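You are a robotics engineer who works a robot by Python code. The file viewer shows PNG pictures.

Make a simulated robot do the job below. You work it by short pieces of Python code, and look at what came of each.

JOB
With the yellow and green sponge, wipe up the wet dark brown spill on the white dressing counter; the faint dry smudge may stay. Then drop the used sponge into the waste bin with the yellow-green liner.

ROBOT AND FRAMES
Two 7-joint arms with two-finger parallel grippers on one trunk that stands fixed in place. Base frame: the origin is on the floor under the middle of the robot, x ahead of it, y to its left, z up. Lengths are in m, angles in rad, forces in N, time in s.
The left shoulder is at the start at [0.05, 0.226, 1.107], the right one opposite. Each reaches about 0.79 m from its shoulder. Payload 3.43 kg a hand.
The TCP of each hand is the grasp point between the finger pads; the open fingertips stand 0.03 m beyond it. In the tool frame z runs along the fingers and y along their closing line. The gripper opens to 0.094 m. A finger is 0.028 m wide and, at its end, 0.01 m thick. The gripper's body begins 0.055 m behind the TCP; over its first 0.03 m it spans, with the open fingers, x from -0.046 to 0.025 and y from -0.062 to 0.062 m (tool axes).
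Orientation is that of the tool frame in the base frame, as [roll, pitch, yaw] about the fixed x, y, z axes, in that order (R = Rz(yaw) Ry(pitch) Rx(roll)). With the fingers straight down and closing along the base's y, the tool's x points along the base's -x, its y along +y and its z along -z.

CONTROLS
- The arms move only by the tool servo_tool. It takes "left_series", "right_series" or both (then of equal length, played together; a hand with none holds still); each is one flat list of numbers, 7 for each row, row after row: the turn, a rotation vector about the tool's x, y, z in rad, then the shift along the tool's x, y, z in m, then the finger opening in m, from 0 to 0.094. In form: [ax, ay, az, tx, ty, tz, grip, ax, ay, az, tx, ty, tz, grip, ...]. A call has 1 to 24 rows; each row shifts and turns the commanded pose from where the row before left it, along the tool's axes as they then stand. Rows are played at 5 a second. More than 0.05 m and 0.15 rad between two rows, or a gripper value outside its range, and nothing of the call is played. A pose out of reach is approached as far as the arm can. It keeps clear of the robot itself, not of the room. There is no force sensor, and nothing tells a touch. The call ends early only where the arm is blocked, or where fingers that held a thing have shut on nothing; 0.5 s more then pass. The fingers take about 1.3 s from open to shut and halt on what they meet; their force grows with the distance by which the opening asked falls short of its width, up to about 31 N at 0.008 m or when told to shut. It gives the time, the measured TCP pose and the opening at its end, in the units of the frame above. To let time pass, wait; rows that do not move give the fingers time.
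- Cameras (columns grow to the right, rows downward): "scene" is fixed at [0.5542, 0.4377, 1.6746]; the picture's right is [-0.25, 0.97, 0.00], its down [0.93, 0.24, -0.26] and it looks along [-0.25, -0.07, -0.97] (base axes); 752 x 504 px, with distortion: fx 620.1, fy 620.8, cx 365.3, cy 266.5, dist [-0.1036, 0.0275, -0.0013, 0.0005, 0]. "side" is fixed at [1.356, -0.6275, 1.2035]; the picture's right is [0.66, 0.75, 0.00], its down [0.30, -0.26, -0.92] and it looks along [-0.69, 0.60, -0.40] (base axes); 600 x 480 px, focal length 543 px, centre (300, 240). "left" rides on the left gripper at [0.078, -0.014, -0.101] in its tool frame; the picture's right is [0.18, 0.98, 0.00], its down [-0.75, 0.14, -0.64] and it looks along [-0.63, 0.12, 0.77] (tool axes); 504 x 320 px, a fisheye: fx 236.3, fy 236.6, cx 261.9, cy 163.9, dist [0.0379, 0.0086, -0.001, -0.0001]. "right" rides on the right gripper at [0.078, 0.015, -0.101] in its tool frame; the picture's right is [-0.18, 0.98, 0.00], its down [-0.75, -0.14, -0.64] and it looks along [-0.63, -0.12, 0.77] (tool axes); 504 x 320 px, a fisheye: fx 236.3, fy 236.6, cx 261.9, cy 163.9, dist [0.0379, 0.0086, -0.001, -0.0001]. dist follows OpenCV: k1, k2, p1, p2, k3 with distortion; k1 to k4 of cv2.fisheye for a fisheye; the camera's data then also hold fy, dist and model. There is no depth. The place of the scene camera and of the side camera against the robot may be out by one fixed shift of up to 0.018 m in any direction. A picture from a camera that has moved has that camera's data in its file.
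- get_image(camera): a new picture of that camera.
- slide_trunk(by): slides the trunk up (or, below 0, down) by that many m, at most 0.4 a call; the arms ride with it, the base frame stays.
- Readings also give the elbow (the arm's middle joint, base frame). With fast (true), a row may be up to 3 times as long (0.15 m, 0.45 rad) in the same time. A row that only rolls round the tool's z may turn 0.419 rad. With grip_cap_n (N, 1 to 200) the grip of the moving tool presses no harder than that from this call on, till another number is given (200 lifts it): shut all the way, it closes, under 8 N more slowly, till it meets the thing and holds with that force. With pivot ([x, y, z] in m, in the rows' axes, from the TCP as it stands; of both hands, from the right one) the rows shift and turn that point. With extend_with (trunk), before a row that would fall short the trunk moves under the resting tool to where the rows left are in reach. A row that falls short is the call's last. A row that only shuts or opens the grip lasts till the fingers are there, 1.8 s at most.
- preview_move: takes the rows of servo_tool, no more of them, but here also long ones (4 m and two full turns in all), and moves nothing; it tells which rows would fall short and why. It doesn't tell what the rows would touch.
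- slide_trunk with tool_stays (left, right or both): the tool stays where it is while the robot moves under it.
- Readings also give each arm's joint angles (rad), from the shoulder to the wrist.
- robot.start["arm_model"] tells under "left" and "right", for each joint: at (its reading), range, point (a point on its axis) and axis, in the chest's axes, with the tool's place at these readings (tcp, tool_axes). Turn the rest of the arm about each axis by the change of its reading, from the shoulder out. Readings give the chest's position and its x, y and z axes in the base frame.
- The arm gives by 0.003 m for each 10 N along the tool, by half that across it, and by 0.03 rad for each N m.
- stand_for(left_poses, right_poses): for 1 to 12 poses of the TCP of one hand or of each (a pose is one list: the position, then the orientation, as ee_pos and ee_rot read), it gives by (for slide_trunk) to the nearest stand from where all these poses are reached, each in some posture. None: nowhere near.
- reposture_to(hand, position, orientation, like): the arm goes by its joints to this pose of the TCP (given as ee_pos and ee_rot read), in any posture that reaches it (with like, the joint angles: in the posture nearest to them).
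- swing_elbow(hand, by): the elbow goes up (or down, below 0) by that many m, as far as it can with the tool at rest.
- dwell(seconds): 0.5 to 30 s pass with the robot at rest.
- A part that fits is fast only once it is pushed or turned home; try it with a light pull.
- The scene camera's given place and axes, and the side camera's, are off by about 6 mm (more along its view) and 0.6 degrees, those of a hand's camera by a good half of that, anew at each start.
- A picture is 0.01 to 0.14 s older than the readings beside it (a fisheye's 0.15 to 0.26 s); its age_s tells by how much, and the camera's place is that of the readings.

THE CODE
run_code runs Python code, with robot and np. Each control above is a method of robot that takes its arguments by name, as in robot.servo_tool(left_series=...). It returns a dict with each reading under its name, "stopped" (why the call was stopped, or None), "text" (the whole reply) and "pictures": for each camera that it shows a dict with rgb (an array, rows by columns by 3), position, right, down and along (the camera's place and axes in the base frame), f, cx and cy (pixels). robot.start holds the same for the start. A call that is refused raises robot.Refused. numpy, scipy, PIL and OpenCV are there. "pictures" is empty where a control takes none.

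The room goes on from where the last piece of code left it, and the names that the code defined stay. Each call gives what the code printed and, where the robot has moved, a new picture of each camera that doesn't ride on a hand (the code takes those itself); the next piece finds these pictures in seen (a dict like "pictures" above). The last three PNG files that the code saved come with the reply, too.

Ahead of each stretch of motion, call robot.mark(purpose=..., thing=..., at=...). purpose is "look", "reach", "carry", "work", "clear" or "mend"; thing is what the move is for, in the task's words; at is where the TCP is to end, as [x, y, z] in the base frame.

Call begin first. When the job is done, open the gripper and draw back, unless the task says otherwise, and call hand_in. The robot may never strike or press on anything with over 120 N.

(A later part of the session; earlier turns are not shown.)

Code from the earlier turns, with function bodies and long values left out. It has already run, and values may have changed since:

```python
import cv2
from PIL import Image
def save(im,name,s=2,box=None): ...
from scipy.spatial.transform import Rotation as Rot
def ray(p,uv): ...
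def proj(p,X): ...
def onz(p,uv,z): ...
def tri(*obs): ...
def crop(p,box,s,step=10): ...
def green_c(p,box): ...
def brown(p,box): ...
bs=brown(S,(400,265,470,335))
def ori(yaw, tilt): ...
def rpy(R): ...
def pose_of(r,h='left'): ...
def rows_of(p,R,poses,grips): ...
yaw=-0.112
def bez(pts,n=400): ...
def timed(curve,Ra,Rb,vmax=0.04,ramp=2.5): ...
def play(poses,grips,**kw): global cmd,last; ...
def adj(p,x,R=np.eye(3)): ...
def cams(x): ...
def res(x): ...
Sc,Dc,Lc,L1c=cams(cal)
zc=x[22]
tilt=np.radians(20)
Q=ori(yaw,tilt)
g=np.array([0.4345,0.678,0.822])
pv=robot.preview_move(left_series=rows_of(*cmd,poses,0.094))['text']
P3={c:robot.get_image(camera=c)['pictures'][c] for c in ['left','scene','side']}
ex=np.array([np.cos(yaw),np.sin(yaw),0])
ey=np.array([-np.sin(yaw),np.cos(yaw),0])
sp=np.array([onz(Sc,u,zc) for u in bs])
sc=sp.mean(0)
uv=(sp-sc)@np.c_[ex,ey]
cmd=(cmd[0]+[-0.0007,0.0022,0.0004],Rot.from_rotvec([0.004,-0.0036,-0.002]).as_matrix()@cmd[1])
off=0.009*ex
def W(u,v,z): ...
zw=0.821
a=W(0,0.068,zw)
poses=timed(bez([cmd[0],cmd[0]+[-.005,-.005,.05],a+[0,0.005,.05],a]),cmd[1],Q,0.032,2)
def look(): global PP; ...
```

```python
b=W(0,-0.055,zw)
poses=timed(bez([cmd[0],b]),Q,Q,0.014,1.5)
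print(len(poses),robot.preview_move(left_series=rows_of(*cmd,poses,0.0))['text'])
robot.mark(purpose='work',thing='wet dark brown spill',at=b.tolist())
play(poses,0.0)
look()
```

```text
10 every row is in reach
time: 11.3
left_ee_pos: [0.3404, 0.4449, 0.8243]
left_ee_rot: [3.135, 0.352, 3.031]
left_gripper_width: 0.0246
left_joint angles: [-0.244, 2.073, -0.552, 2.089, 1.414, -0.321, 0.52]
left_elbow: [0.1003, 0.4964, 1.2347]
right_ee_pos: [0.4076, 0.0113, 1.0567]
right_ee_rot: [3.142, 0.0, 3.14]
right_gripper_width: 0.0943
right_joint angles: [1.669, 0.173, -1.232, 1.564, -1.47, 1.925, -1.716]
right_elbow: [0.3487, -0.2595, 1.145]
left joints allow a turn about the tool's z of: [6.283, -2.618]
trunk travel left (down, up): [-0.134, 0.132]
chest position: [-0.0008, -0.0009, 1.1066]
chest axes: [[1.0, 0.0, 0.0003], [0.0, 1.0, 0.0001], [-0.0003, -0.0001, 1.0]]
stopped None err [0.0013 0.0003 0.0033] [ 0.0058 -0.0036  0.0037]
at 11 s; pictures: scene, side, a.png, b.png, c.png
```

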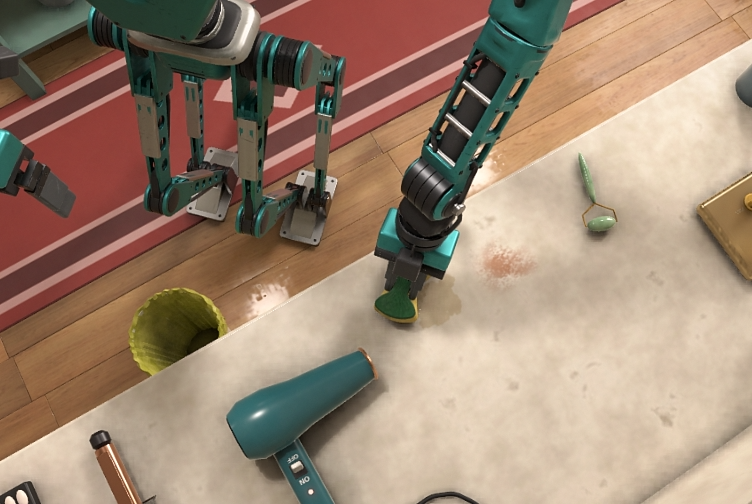

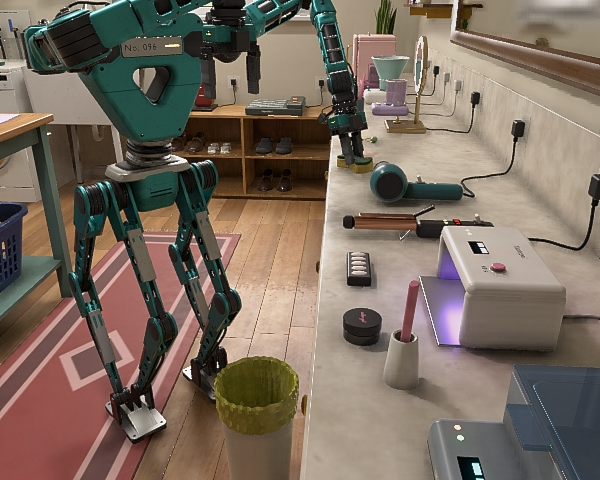

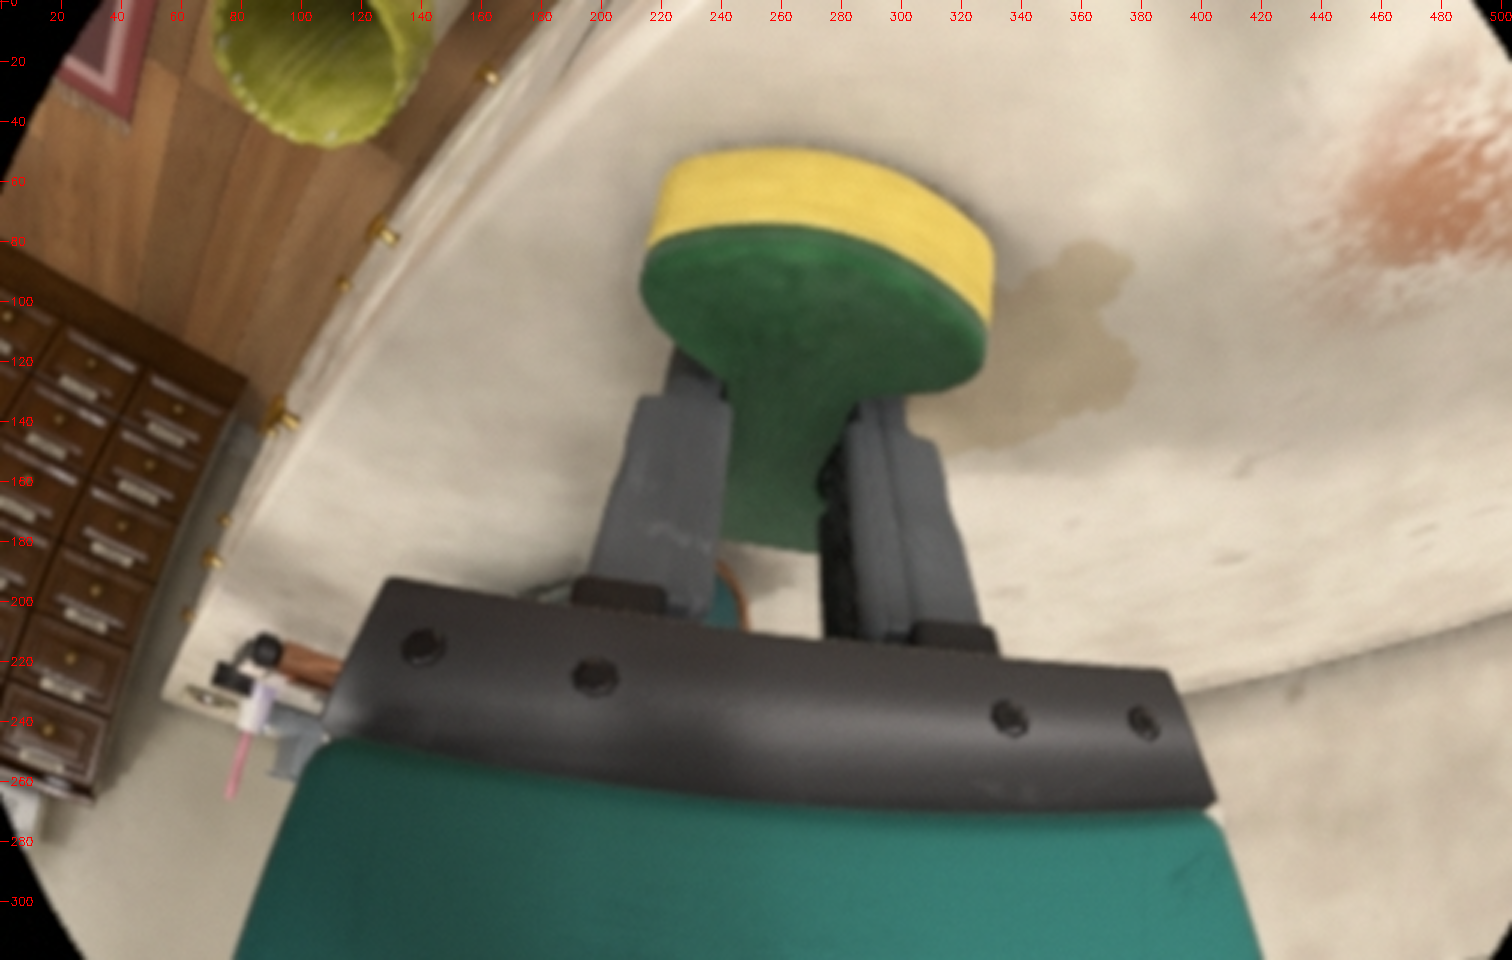

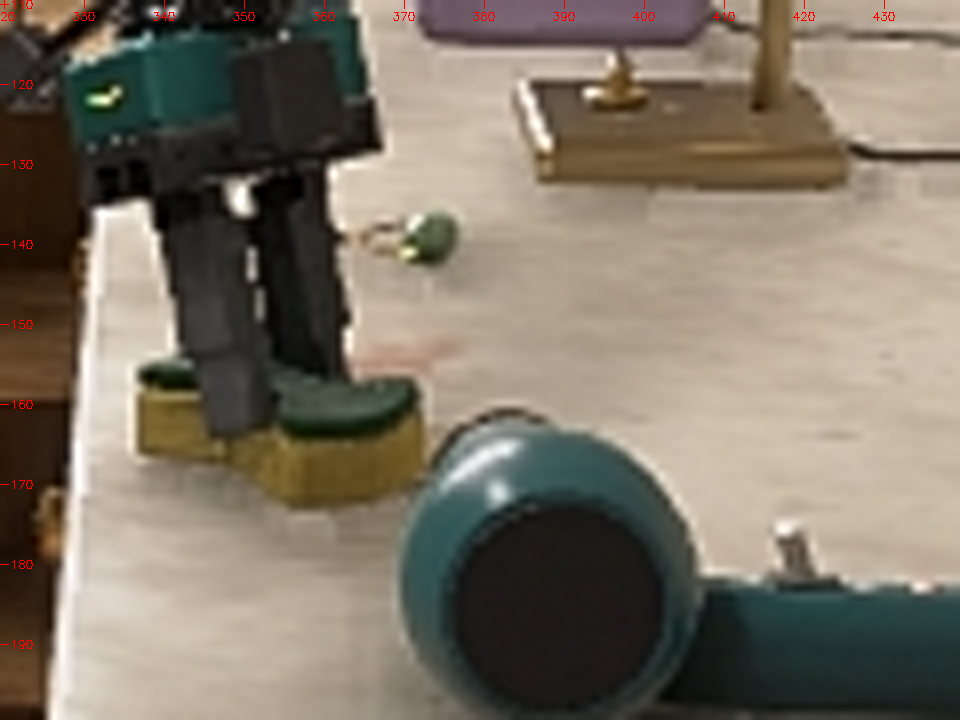

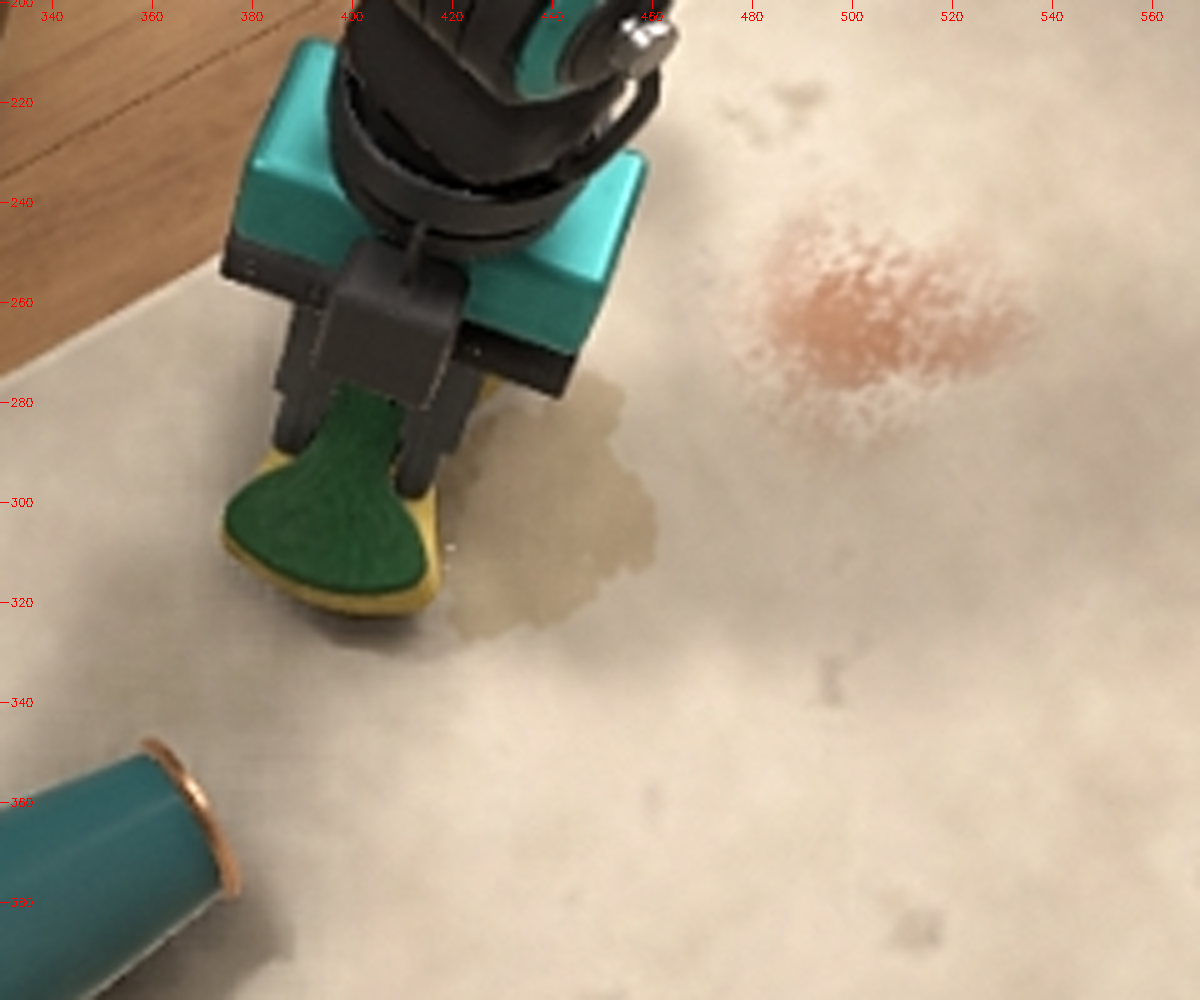

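```python
b=W(0,0.072,zw)
poses=timed(bez([cmd[0],b]),Q,Q,0.014,1.5)
robot.mark(purpose='work',thing='wet dark brown spill',at=b.tolist())
play(poses,0.0)
look()
```

```text
time: 13.8
left_ee_pos: [0.3526, 0.5679, 0.8235]
left_ee_rot: [-3.134, 0.353, 3.036]
left_gripper_width: 0.0248
left_joint angles: [0.08, 1.847, -0.752, 1.635, 2.049, -0.579, -0.4]
left_elbow: [0.0568, 0.5218, 1.177]
right_ee_pos: [0.4096, 0.0107, 1.0573]
right_ee_rot: [3.14, 0.0, 3.14]
right_gripper_width: 0.0943
right_joint angles: [1.669, 0.173, -1.232, 1.564, -1.47, 1.925, -1.716]
right_elbow: [0.3487, -0.2595, 1.145]
left joints allow a turn about the tool's z of: [2.618, -3.84]
trunk travel left (down, up): [-0.134, 0.132]
chest position: [-0.0006, -0.0006, 1.1076]
chest axes: [[1.0, 0.0, 0.0004], [0.0, 1.0, 0.0008], [-0.0004, -0.0008, 1.0]]
stopped None err [-0.0007 -0.0029  0.0025] [-0.0075 -0.0031  0.0038]
at 14 s; pictures: scene, side, a.png, b.png, c.png
```

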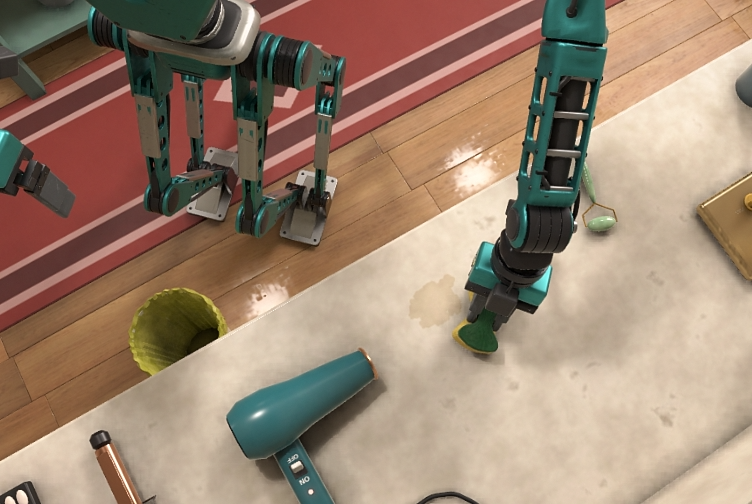

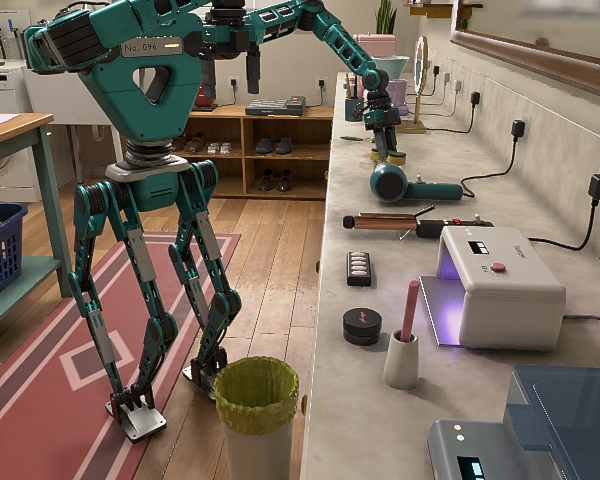

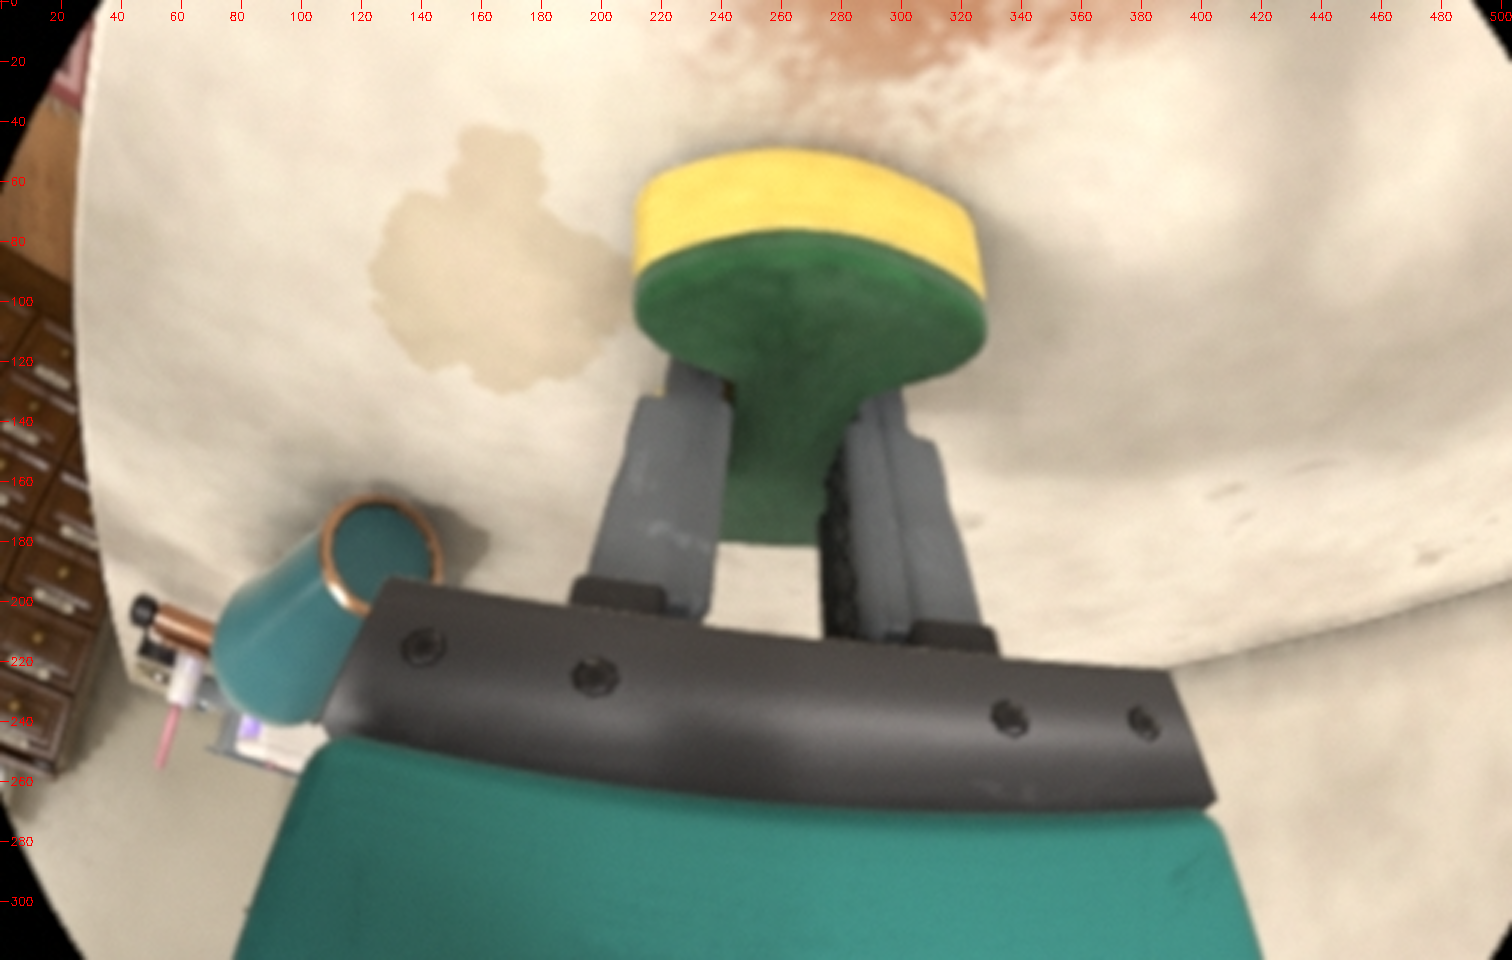

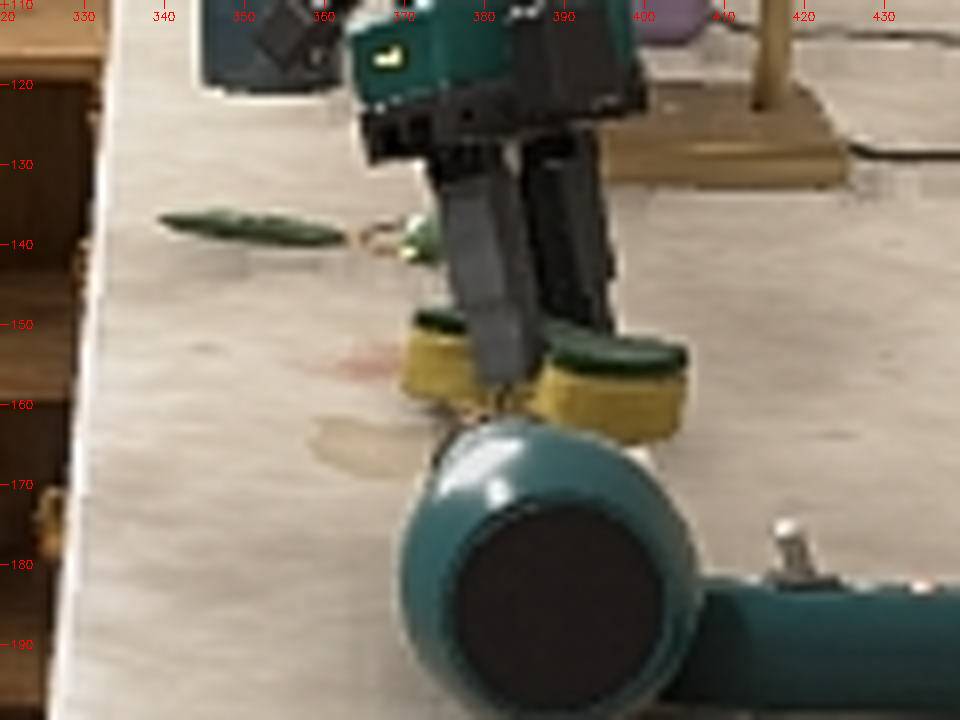

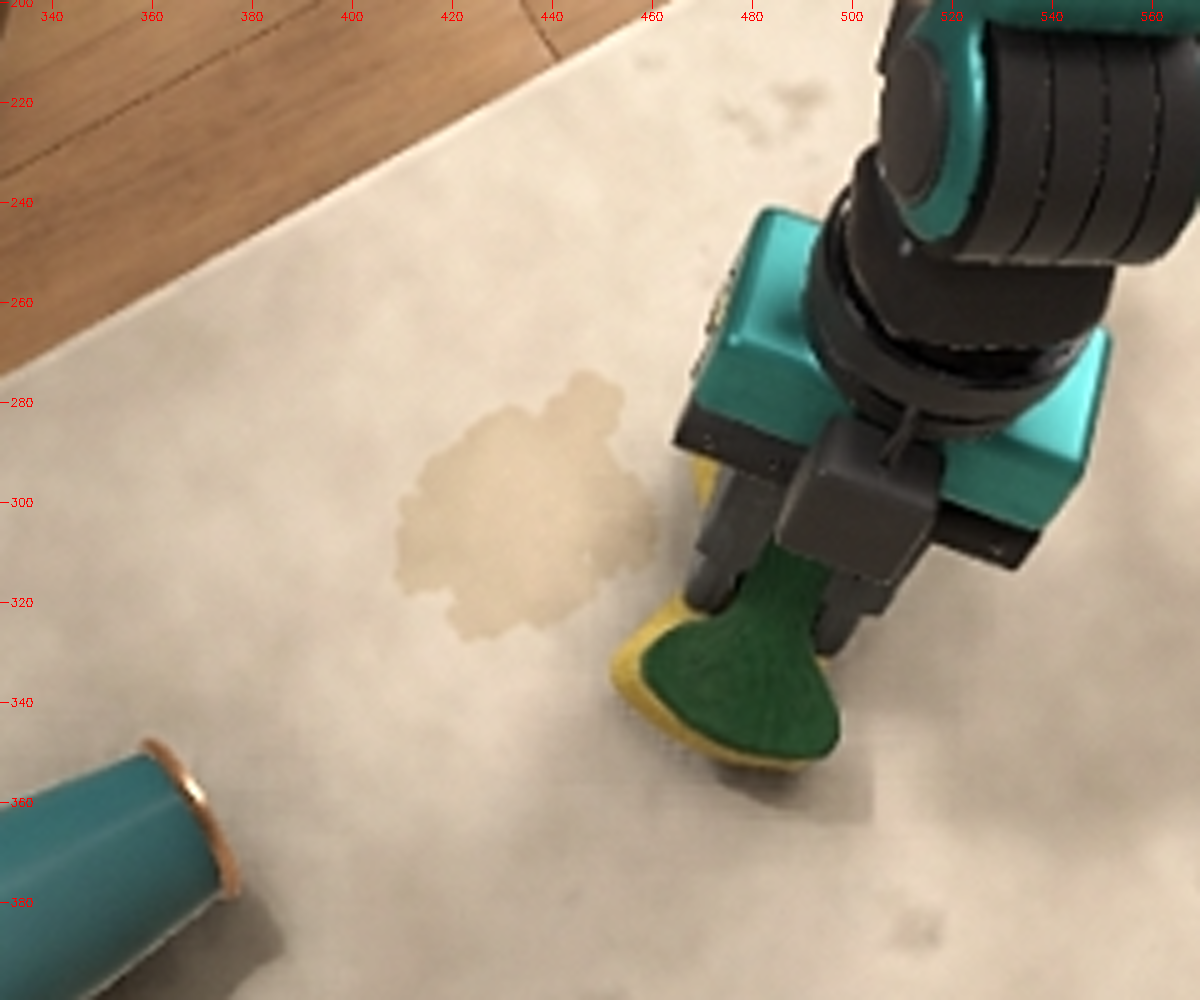

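```python
def tint(p):
    im=cv2.GaussianBlur(p['rgb'].astype(np.float32),(0,0),1.0)
    t=np.log(im[...,0]/im[...,2])
    ref=np.median(np.r_[t[330:340,410:440].ravel(),t[280:295,395:405].ravel()])
    return t-ref
def report():
    t=tint(PP['scene']);print('tint',t[293:315,422:445].mean().round(4),t[278:285,444:451].mean().round(4),t[303:315,411:418].mean().round(4),t[320:325,423:433].mean().round(4))
    v=np.clip(128-t*900,0,255).astype(np.uint8)
    Image.fromarray(crop({'rgb':np.dstack([v]*3)},(350,230,520,370),6,20)).save('b.png')
report()
zw=0.820
b1=W(-0.003,-0.050,zw);b2=W(0,0.072,zw)
poses=timed(bez([cmd[0],W(-0.003,0.05,zw),b1]),Q,Q,0.014,1.5)+timed(bez([b1,b2]),Q,Q,0.014,1.5)
robot.mark(purpose='work',thing='wet dark brown spill',at=b2.tolist())
play(poses,0.0)
look();report()
```

```text
tint 0.0912 0.105 0.1018 0.0926
time: 18.1
left_ee_pos: [0.3528, 0.568, 0.8226]
left_ee_rot: [-3.134, 0.353, 3.036]
left_gripper_width: 0.0248
left_joint angles: [0.059, 1.85, -0.742, 1.637, 2.056, -0.569, -0.401]
left_elbow: [0.0625, 0.518, 1.1821]
right_ee_pos: [0.4096, 0.0106, 1.0573]
right_ee_rot: [3.14, 0.0, 3.14]
right_gripper_width: 0.0943
right_joint angles: [1.669, 0.173, -1.232, 1.566, -1.471, 1.925, -1.714]
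right_elbow: [0.3487, -0.2595, 1.145]
left joints allow a turn about the tool's z of: [2.618, -3.84]
trunk travel left (down, up): [-0.134, 0.132]
chest position: [-0.0007, 0.0001, 1.1055]
chest axes: [[1.0, 0.0, 0.0004], [0.0, 1.0, 0.0009], [-0.0004, -0.0009, 1.0]]
stopped None err [-0.0005 -0.0028  0.0026] [-0.0075 -0.0031  0.0038]
tint 0.0697 0.0769 0.0804 0.071
at 18 s; pictures: scene, side, a.png, c.png, b.png
```

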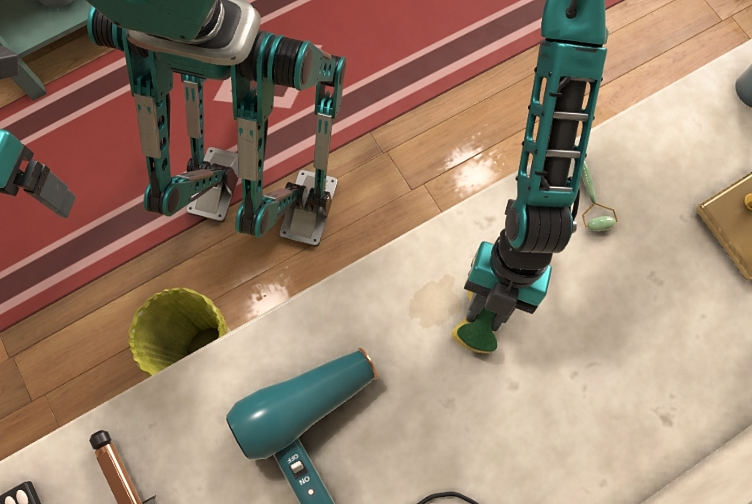

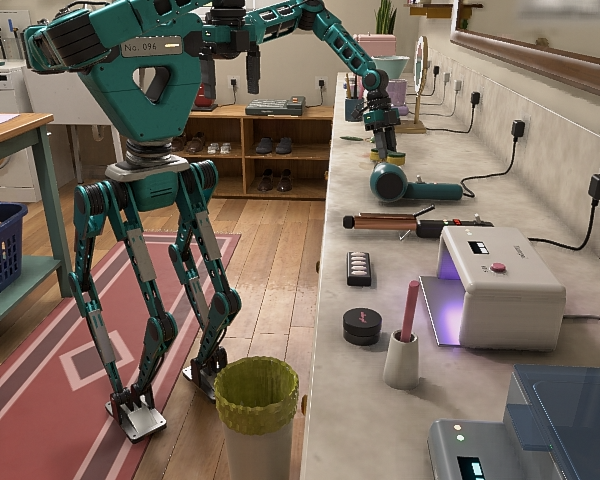

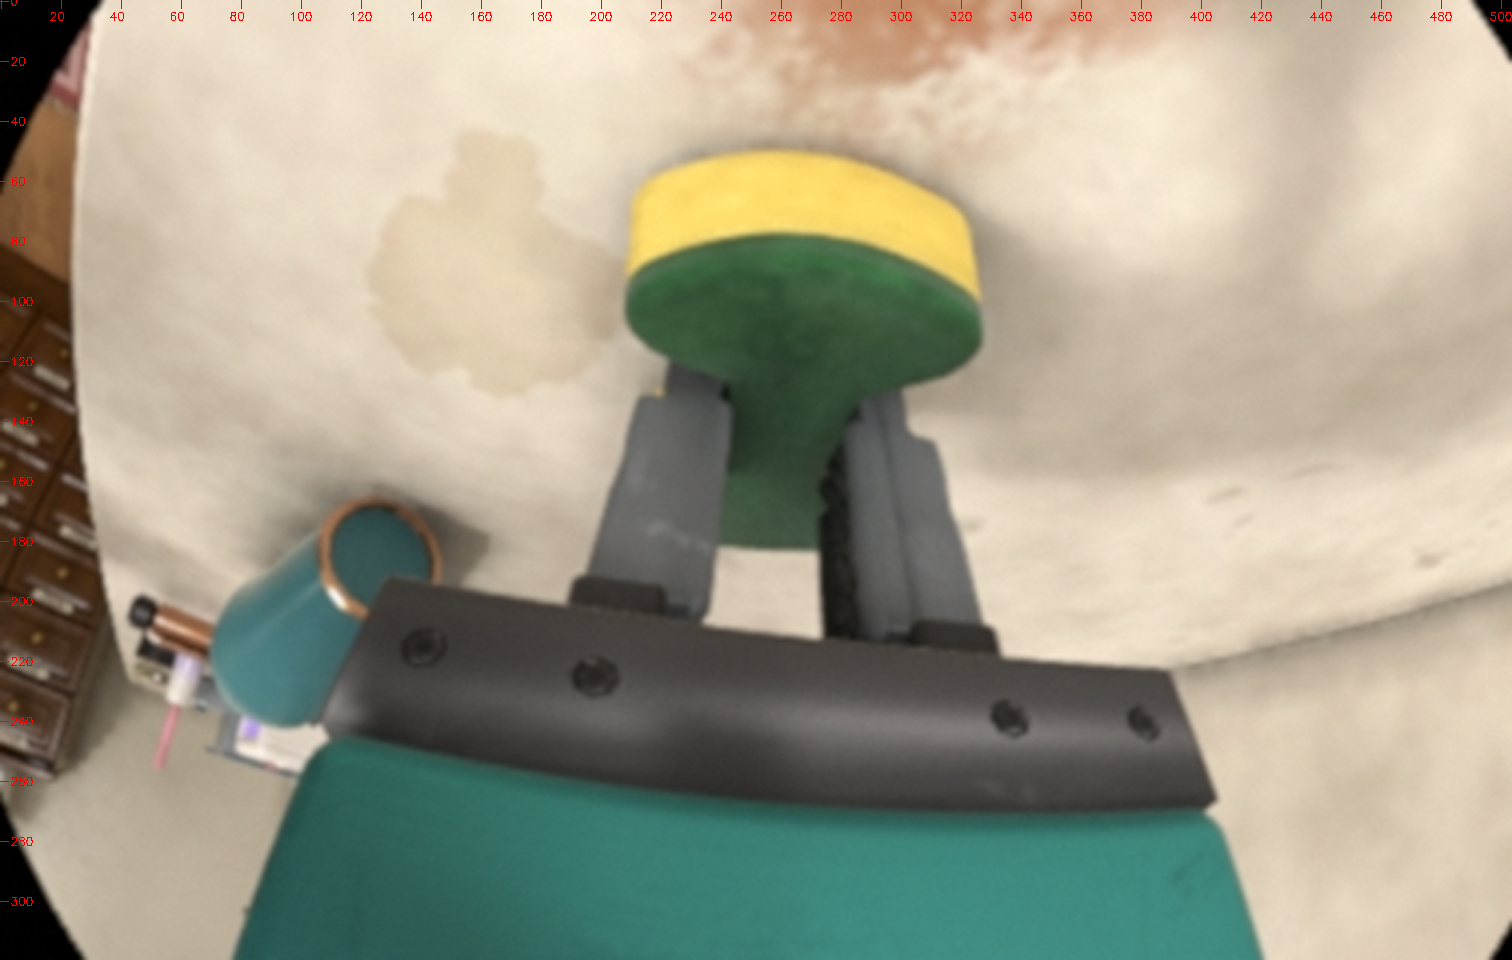

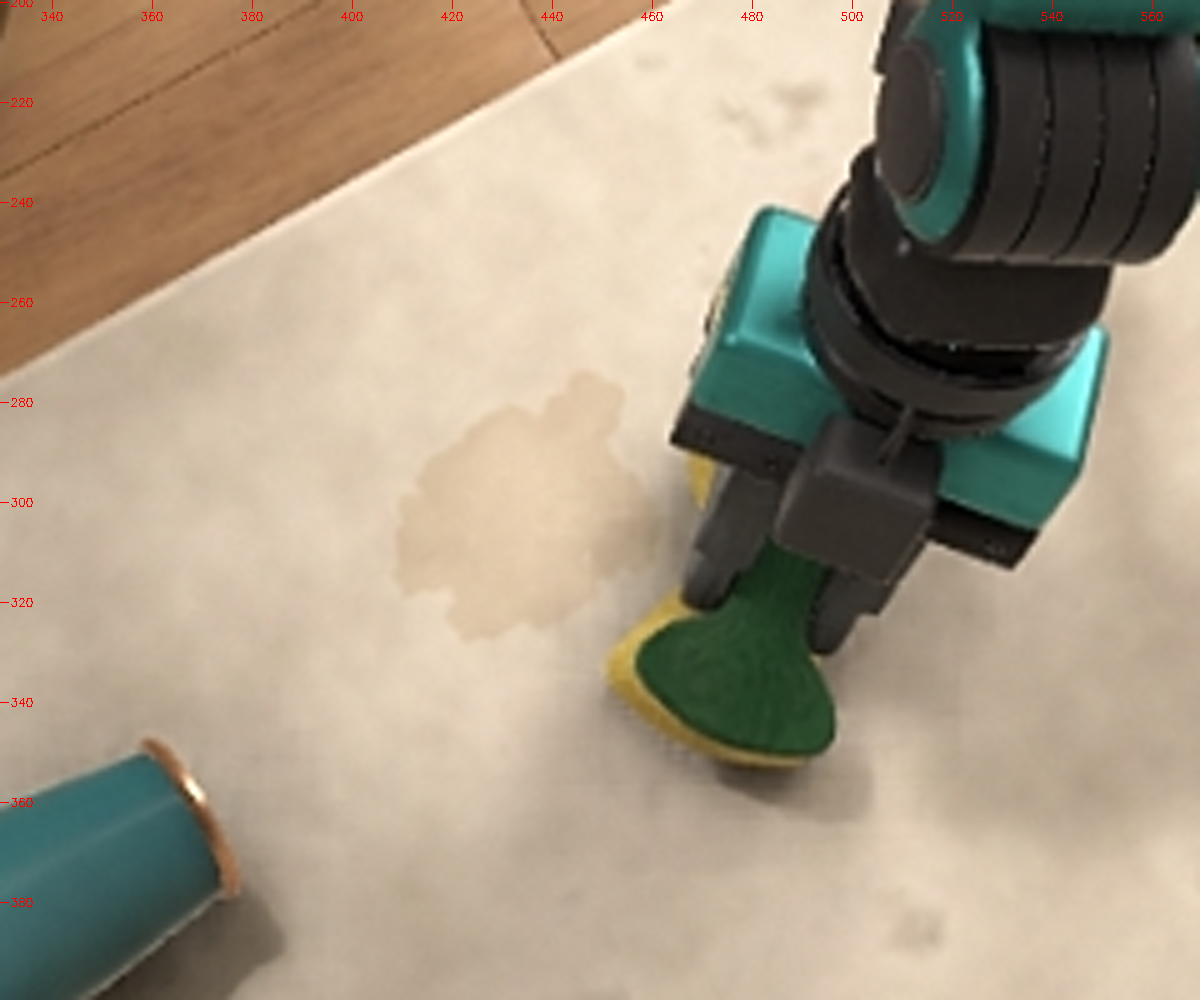

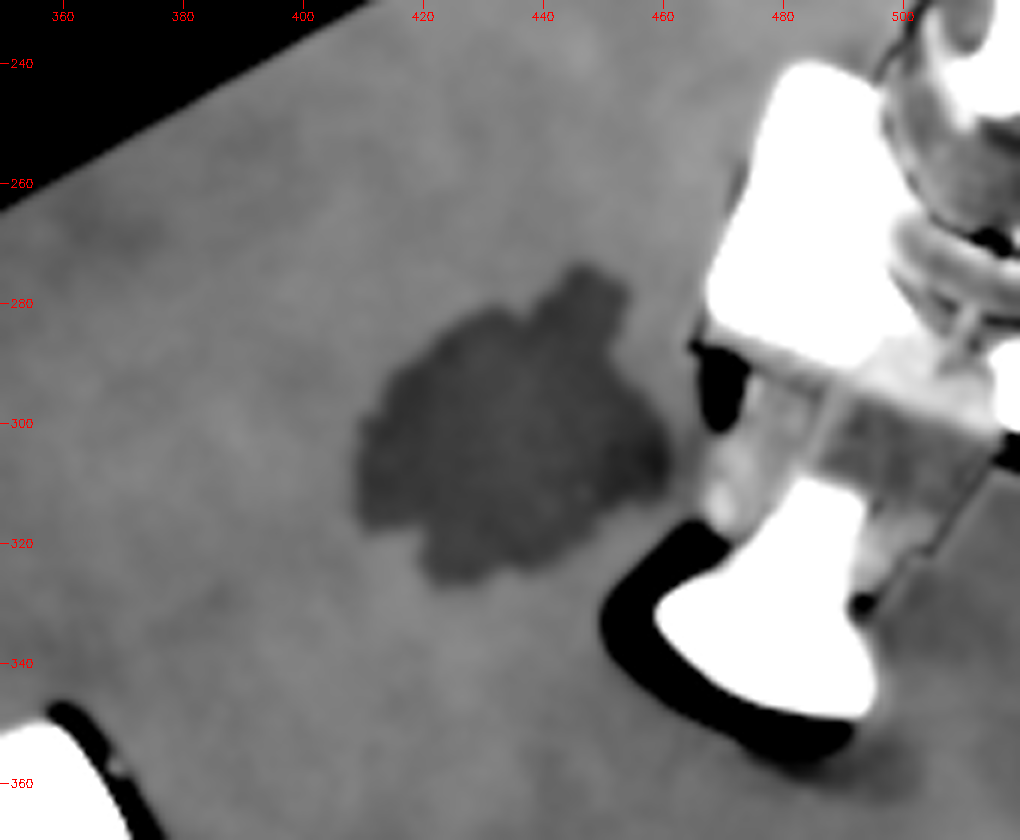

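```python
r=robot.dwell(seconds=2.5);print(r['time'],r['left_gripper_width'])
look();report()
```

```text
20.6 0.0249
tint 0.0585 0.0666 0.0679 0.06
at 21 s; pictures: scene, side, a.png, c.png, b.png
```

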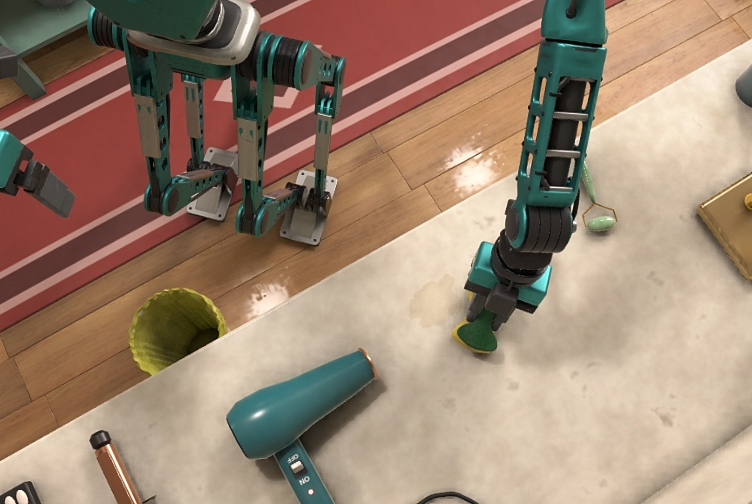

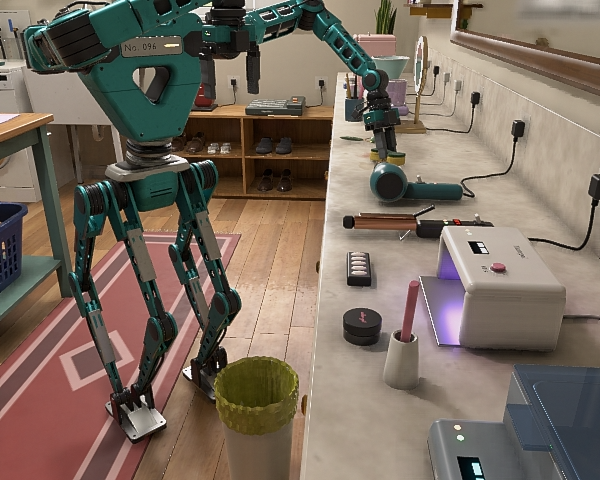

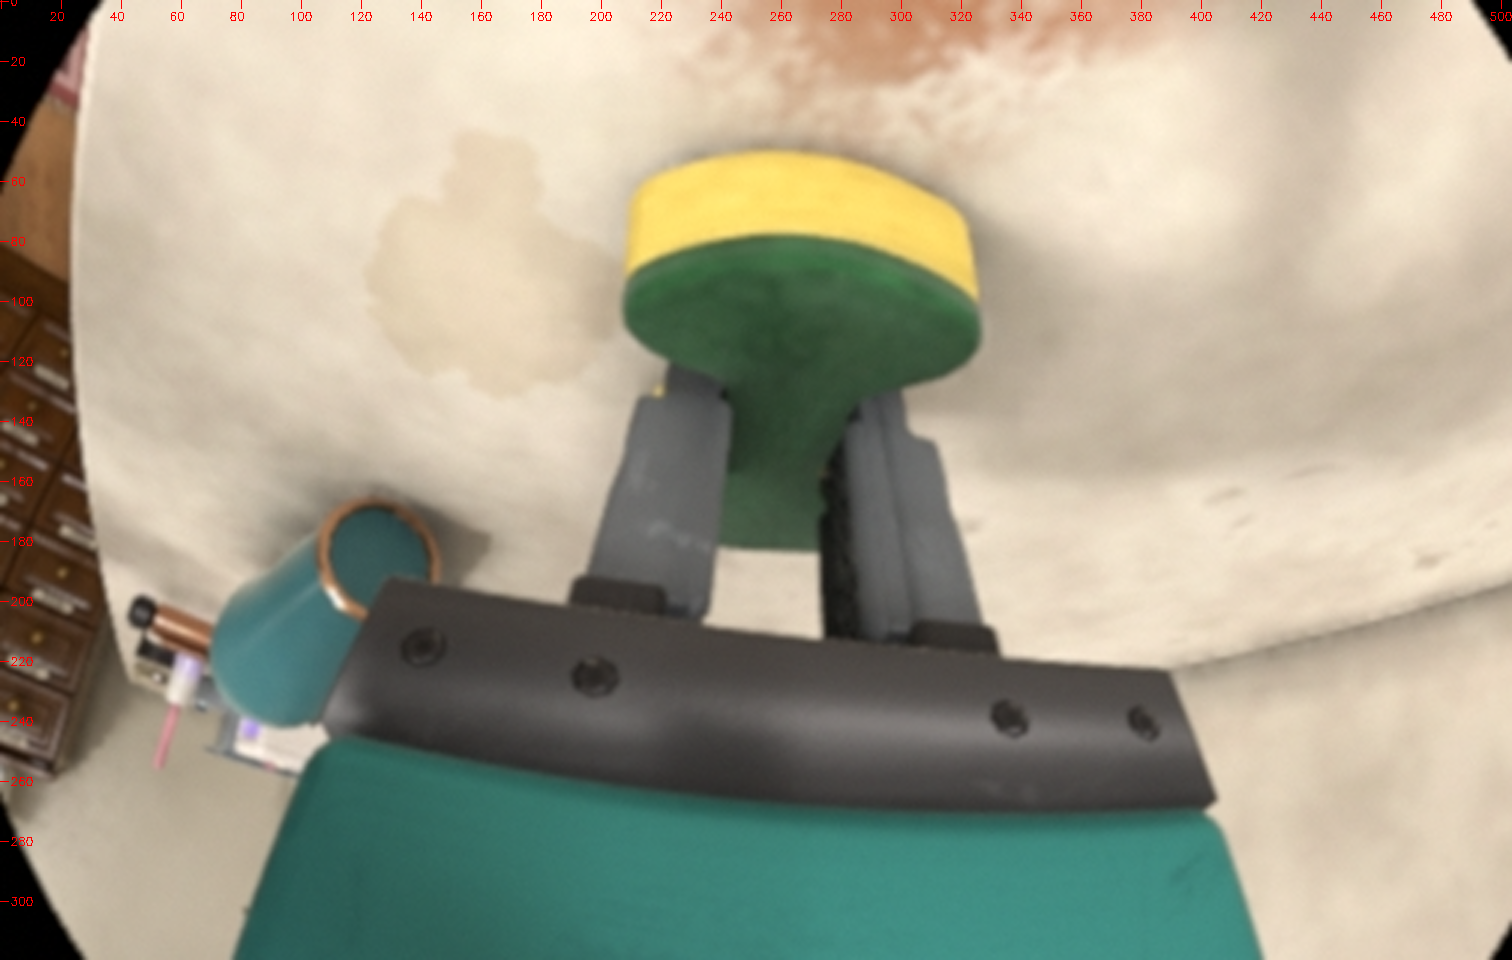

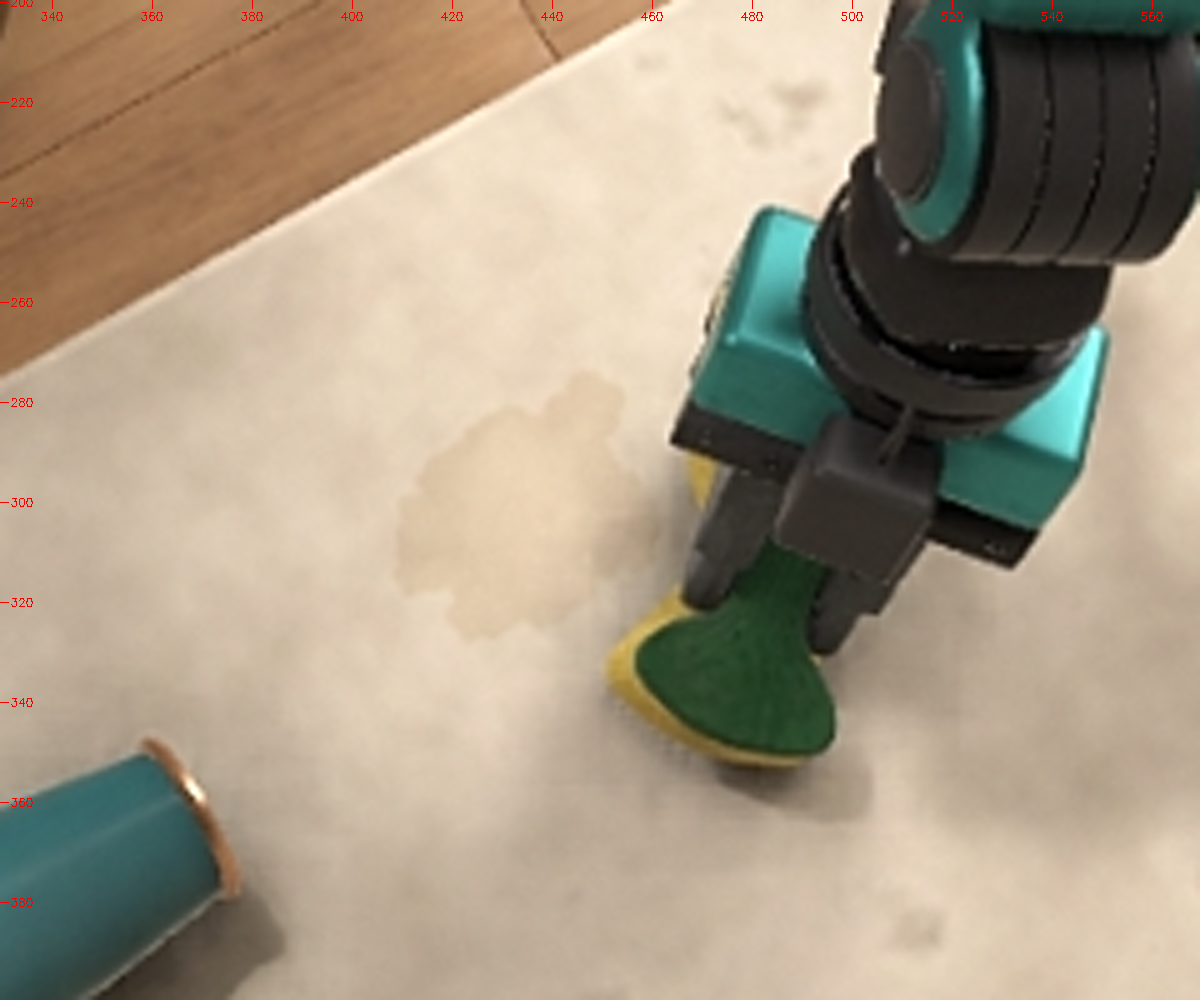

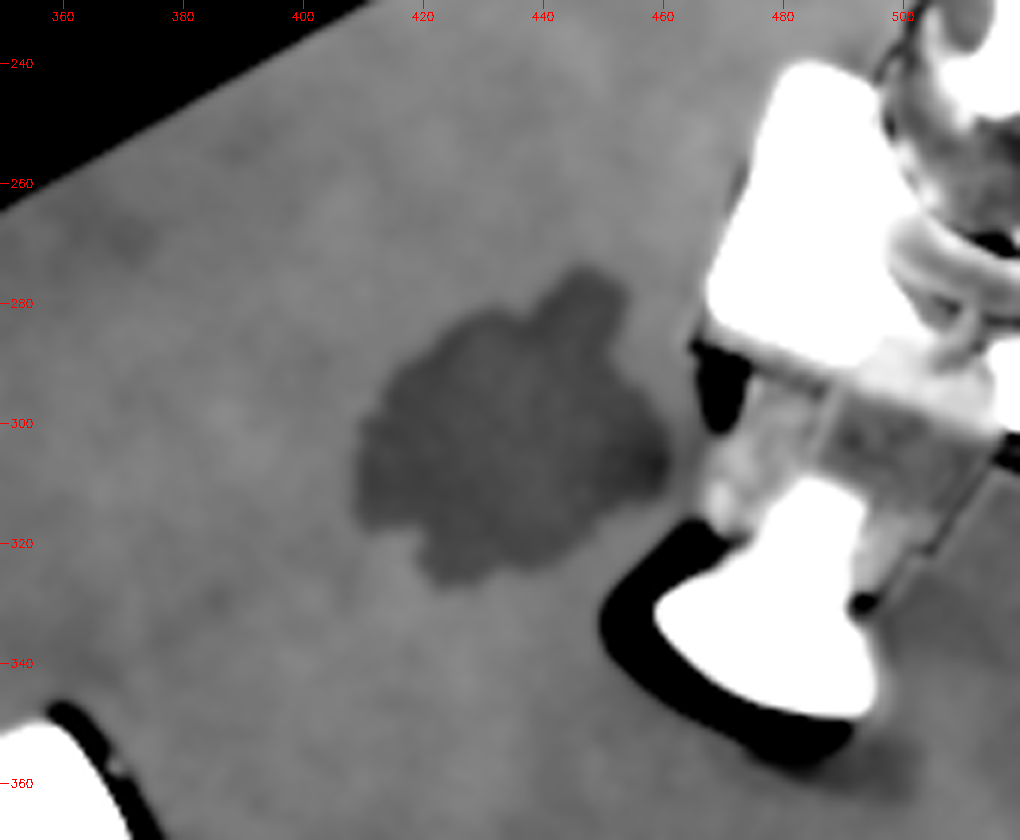

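```python
B=np.array([0.4626,0.0016,0.343])
s_tool=Q.T@(0.009*ex+[0,0,-0.028])
for yb,tb,zb in [(-0.55,33,0.48),(-0.55,33,0.50),(-0.55,30,0.51)]:
    Qb=ori(yb,np.radians(tb));e=B-Qb@s_tool;e[2]=zb
    poses=timed(bez([cmd[0],cmd[0]+[0,-.005,.12],[.32,.30,.96],[.33,.11,.86],e+[-.02,.015,.15],e]),Q,Qb,0.044,3)
    print(len(poses),e,robot.preview_move(left_series=rows_of(*cmd,poses,0.0))['text'])
def clear(X):
    d=(0.693-X[0]-X[1])/np.sqrt(2);h=X[2]-0.78
    return np.hypot(max(d,0),max(h,0))
corn=[Q.T@(0.009*ex+a*.047*ex+b*.033*ey+[0,0,-0.046]) for a in(-1,1) for b in (-1,1)]
body=[np.array([a,b,c]) for a in(-.08,.09) for b in(-.07,.07) for c in (-.055,-.2)]
for p,R in poses:
    w=p-R[:,2]*.19
    print(p.round(3),round(min(clear(p+R@c) for c in corn),3),round(min(clear(p+R@c) for c in body),3),round(min(np.linalg.norm(p+R@c-[.408,.06,1.03]) for c in body),3))
```

```text
22 [0.44975419 0.00947583 0.48      ] every row is in reach
22 [0.44975419 0.00947583 0.5       ] every row is in reach
22 [0.45089874 0.0087741  0.51      ] every row is in reach
[0.353 0.569 0.831] 0.005 0.072 0.443
[0.352 0.559 0.854] 0.028 0.094 0.434
[0.349 0.531 0.881] 0.054 0.12 0.4
[0.346 0.492 0.897] 0.07 0.135 0.358
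[0.344 0.45  0.905] 0.078 0.142 0.316
[0.342 0.408 0.906] 0.079 0.142 0.274
[0.342 0.366 0.903] 0.074 0.138 0.233
[0.343 0.325 0.894] 0.066 0.128 0.195
[0.346 0.285 0.881] 0.059 0.119 0.161
[0.35  0.246 0.864] 0.044 0.111 0.137
[0.355 0.21  0.844] 0.042 0.105 0.126
[0.362 0.175 0.82 ] 0.055 0.103 0.1
[0.371 0.144 0.793] 0.072 0.105 0.085
[0.38  0.116 0.763] 0.086 0.087 0.088
[0.391 0.091 0.73 ] 0.097 0.076 0.108
[0.402 0.069 0.696] 0.106 0.076 0.138
[0.413 0.05  0.66 ] 0.112 0.081 0.17
[0.425 0.034 0.622] 0.116 0.085 0.202
[0.436 0.022 0.583] 0.117 0.087 0.239
[0.445 0.014 0.546] 0.118 0.087 0.277
[0.449 0.01  0.521] 0.118 0.087 0.301
[0.451 0.009 0.51 ] 0.118 0.087 0.312
at 21 s; pictures: scene, side
```

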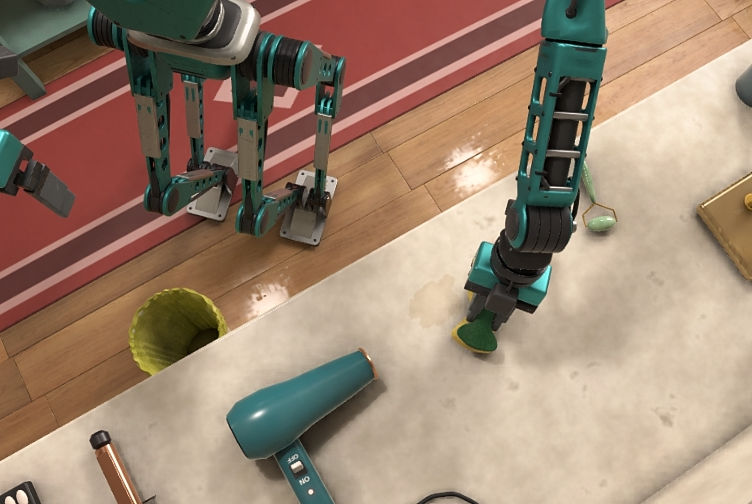

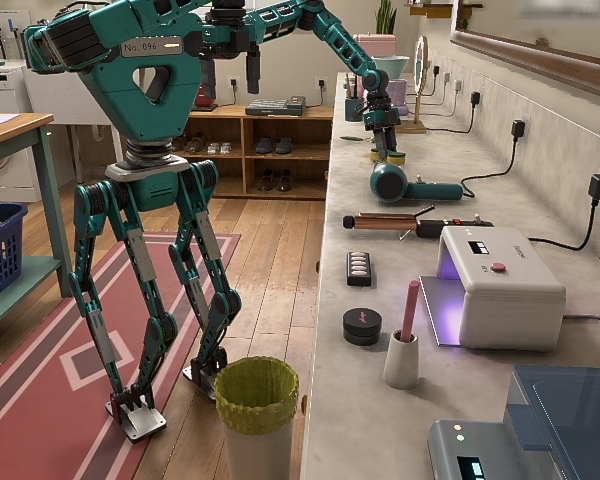

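```python
Qb=ori(-0.55,np.radians(33));e=B-Qb@s_tool;e[2]=0.485
poses=timed(bez([cmd[0],cmd[0]+[0,-.005,.12],[.32,.30,.96],[.32,.10,.86],e+[-.03,.005,.15],e]),Q,Qb,0.044,3)
sh=np.array([.05,.226,1.107])
for p,R in poses[7:]:
    w=p-R[:,2]*.19;d=np.linalg.norm(w-sh);n=(w-sh)/d
    a_=(.305**2-.295**2+d*d)/(2*d);r_=np.sqrt(max(.305**2-a_**2,0))
    u=np.cross([0,0,1],n);u/=np.linalg.norm(u);v=np.cross(n,u)
    out=[]
    for th in np.radians([60,30,0,-30,-60,-90]):
        el=sh+a_*n+r_*(np.cos(th)*u+np.sin(th)*v)
        out.append(round(float(min(clear(el+(w-el)*t) for t in np.linspace(0,1,10))),3))
    print(p.round(2),round(d,3),out)
print(len(poses),robot.preview_move(left_series=rows_of(*cmd,poses,0.0))['text'])
```

```text
[0.34 0.32 0.89] 0.247 [0.29, 0.29, 0.29, 0.207, 0.181, 0.201]
[0.34 0.28 0.88] 0.235 [0.283, 0.283, 0.283, 0.194, 0.186, 0.22]
[0.35 0.24 0.86] 0.234 [0.273, 0.273, 0.273, 0.181, 0.19, 0.236]
[0.35 0.2  0.84] 0.243 [0.263, 0.263, 0.259, 0.169, 0.192, 0.245]
[0.36 0.17 0.81] 0.262 [0.251, 0.251, 0.241, 0.159, 0.191, 0.245]
[0.36 0.14 0.78] 0.288 [0.239, 0.239, 0.222, 0.15, 0.189, 0.239]
[0.37 0.11 0.75] 0.319 [0.227, 0.225, 0.204, 0.143, 0.187, 0.227]
[0.38 0.08 0.71] 0.354 [0.216, 0.21, 0.186, 0.138, 0.186, 0.216]
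[0.4  0.06 0.68] 0.391 [0.207, 0.194, 0.169, 0.136, 0.188, 0.207]
[0.41 0.04 0.64] 0.43 [0.197, 0.179, 0.156, 0.136, 0.191, 0.202]
[0.42 0.03 0.6 ] 0.47 [0.189, 0.167, 0.147, 0.142, 0.196, 0.201]
[0.43 0.02 0.56] 0.51 [0.182, 0.161, 0.145, 0.153, 0.198, 0.198]
[0.44 0.01 0.52] 0.547 [0.181, 0.162, 0.154, 0.168, 0.194, 0.194]
[0.45 0.01 0.5 ] 0.571 [0.186, 0.171, 0.168, 0.181, 0.191, 0.191]
[0.45 0.01 0.49] 0.581 [0.189, 0.179, 0.177, 0.189, 0.189, 0.189]
22 every row is in reach
at 21 s; pictures: scene, side
```

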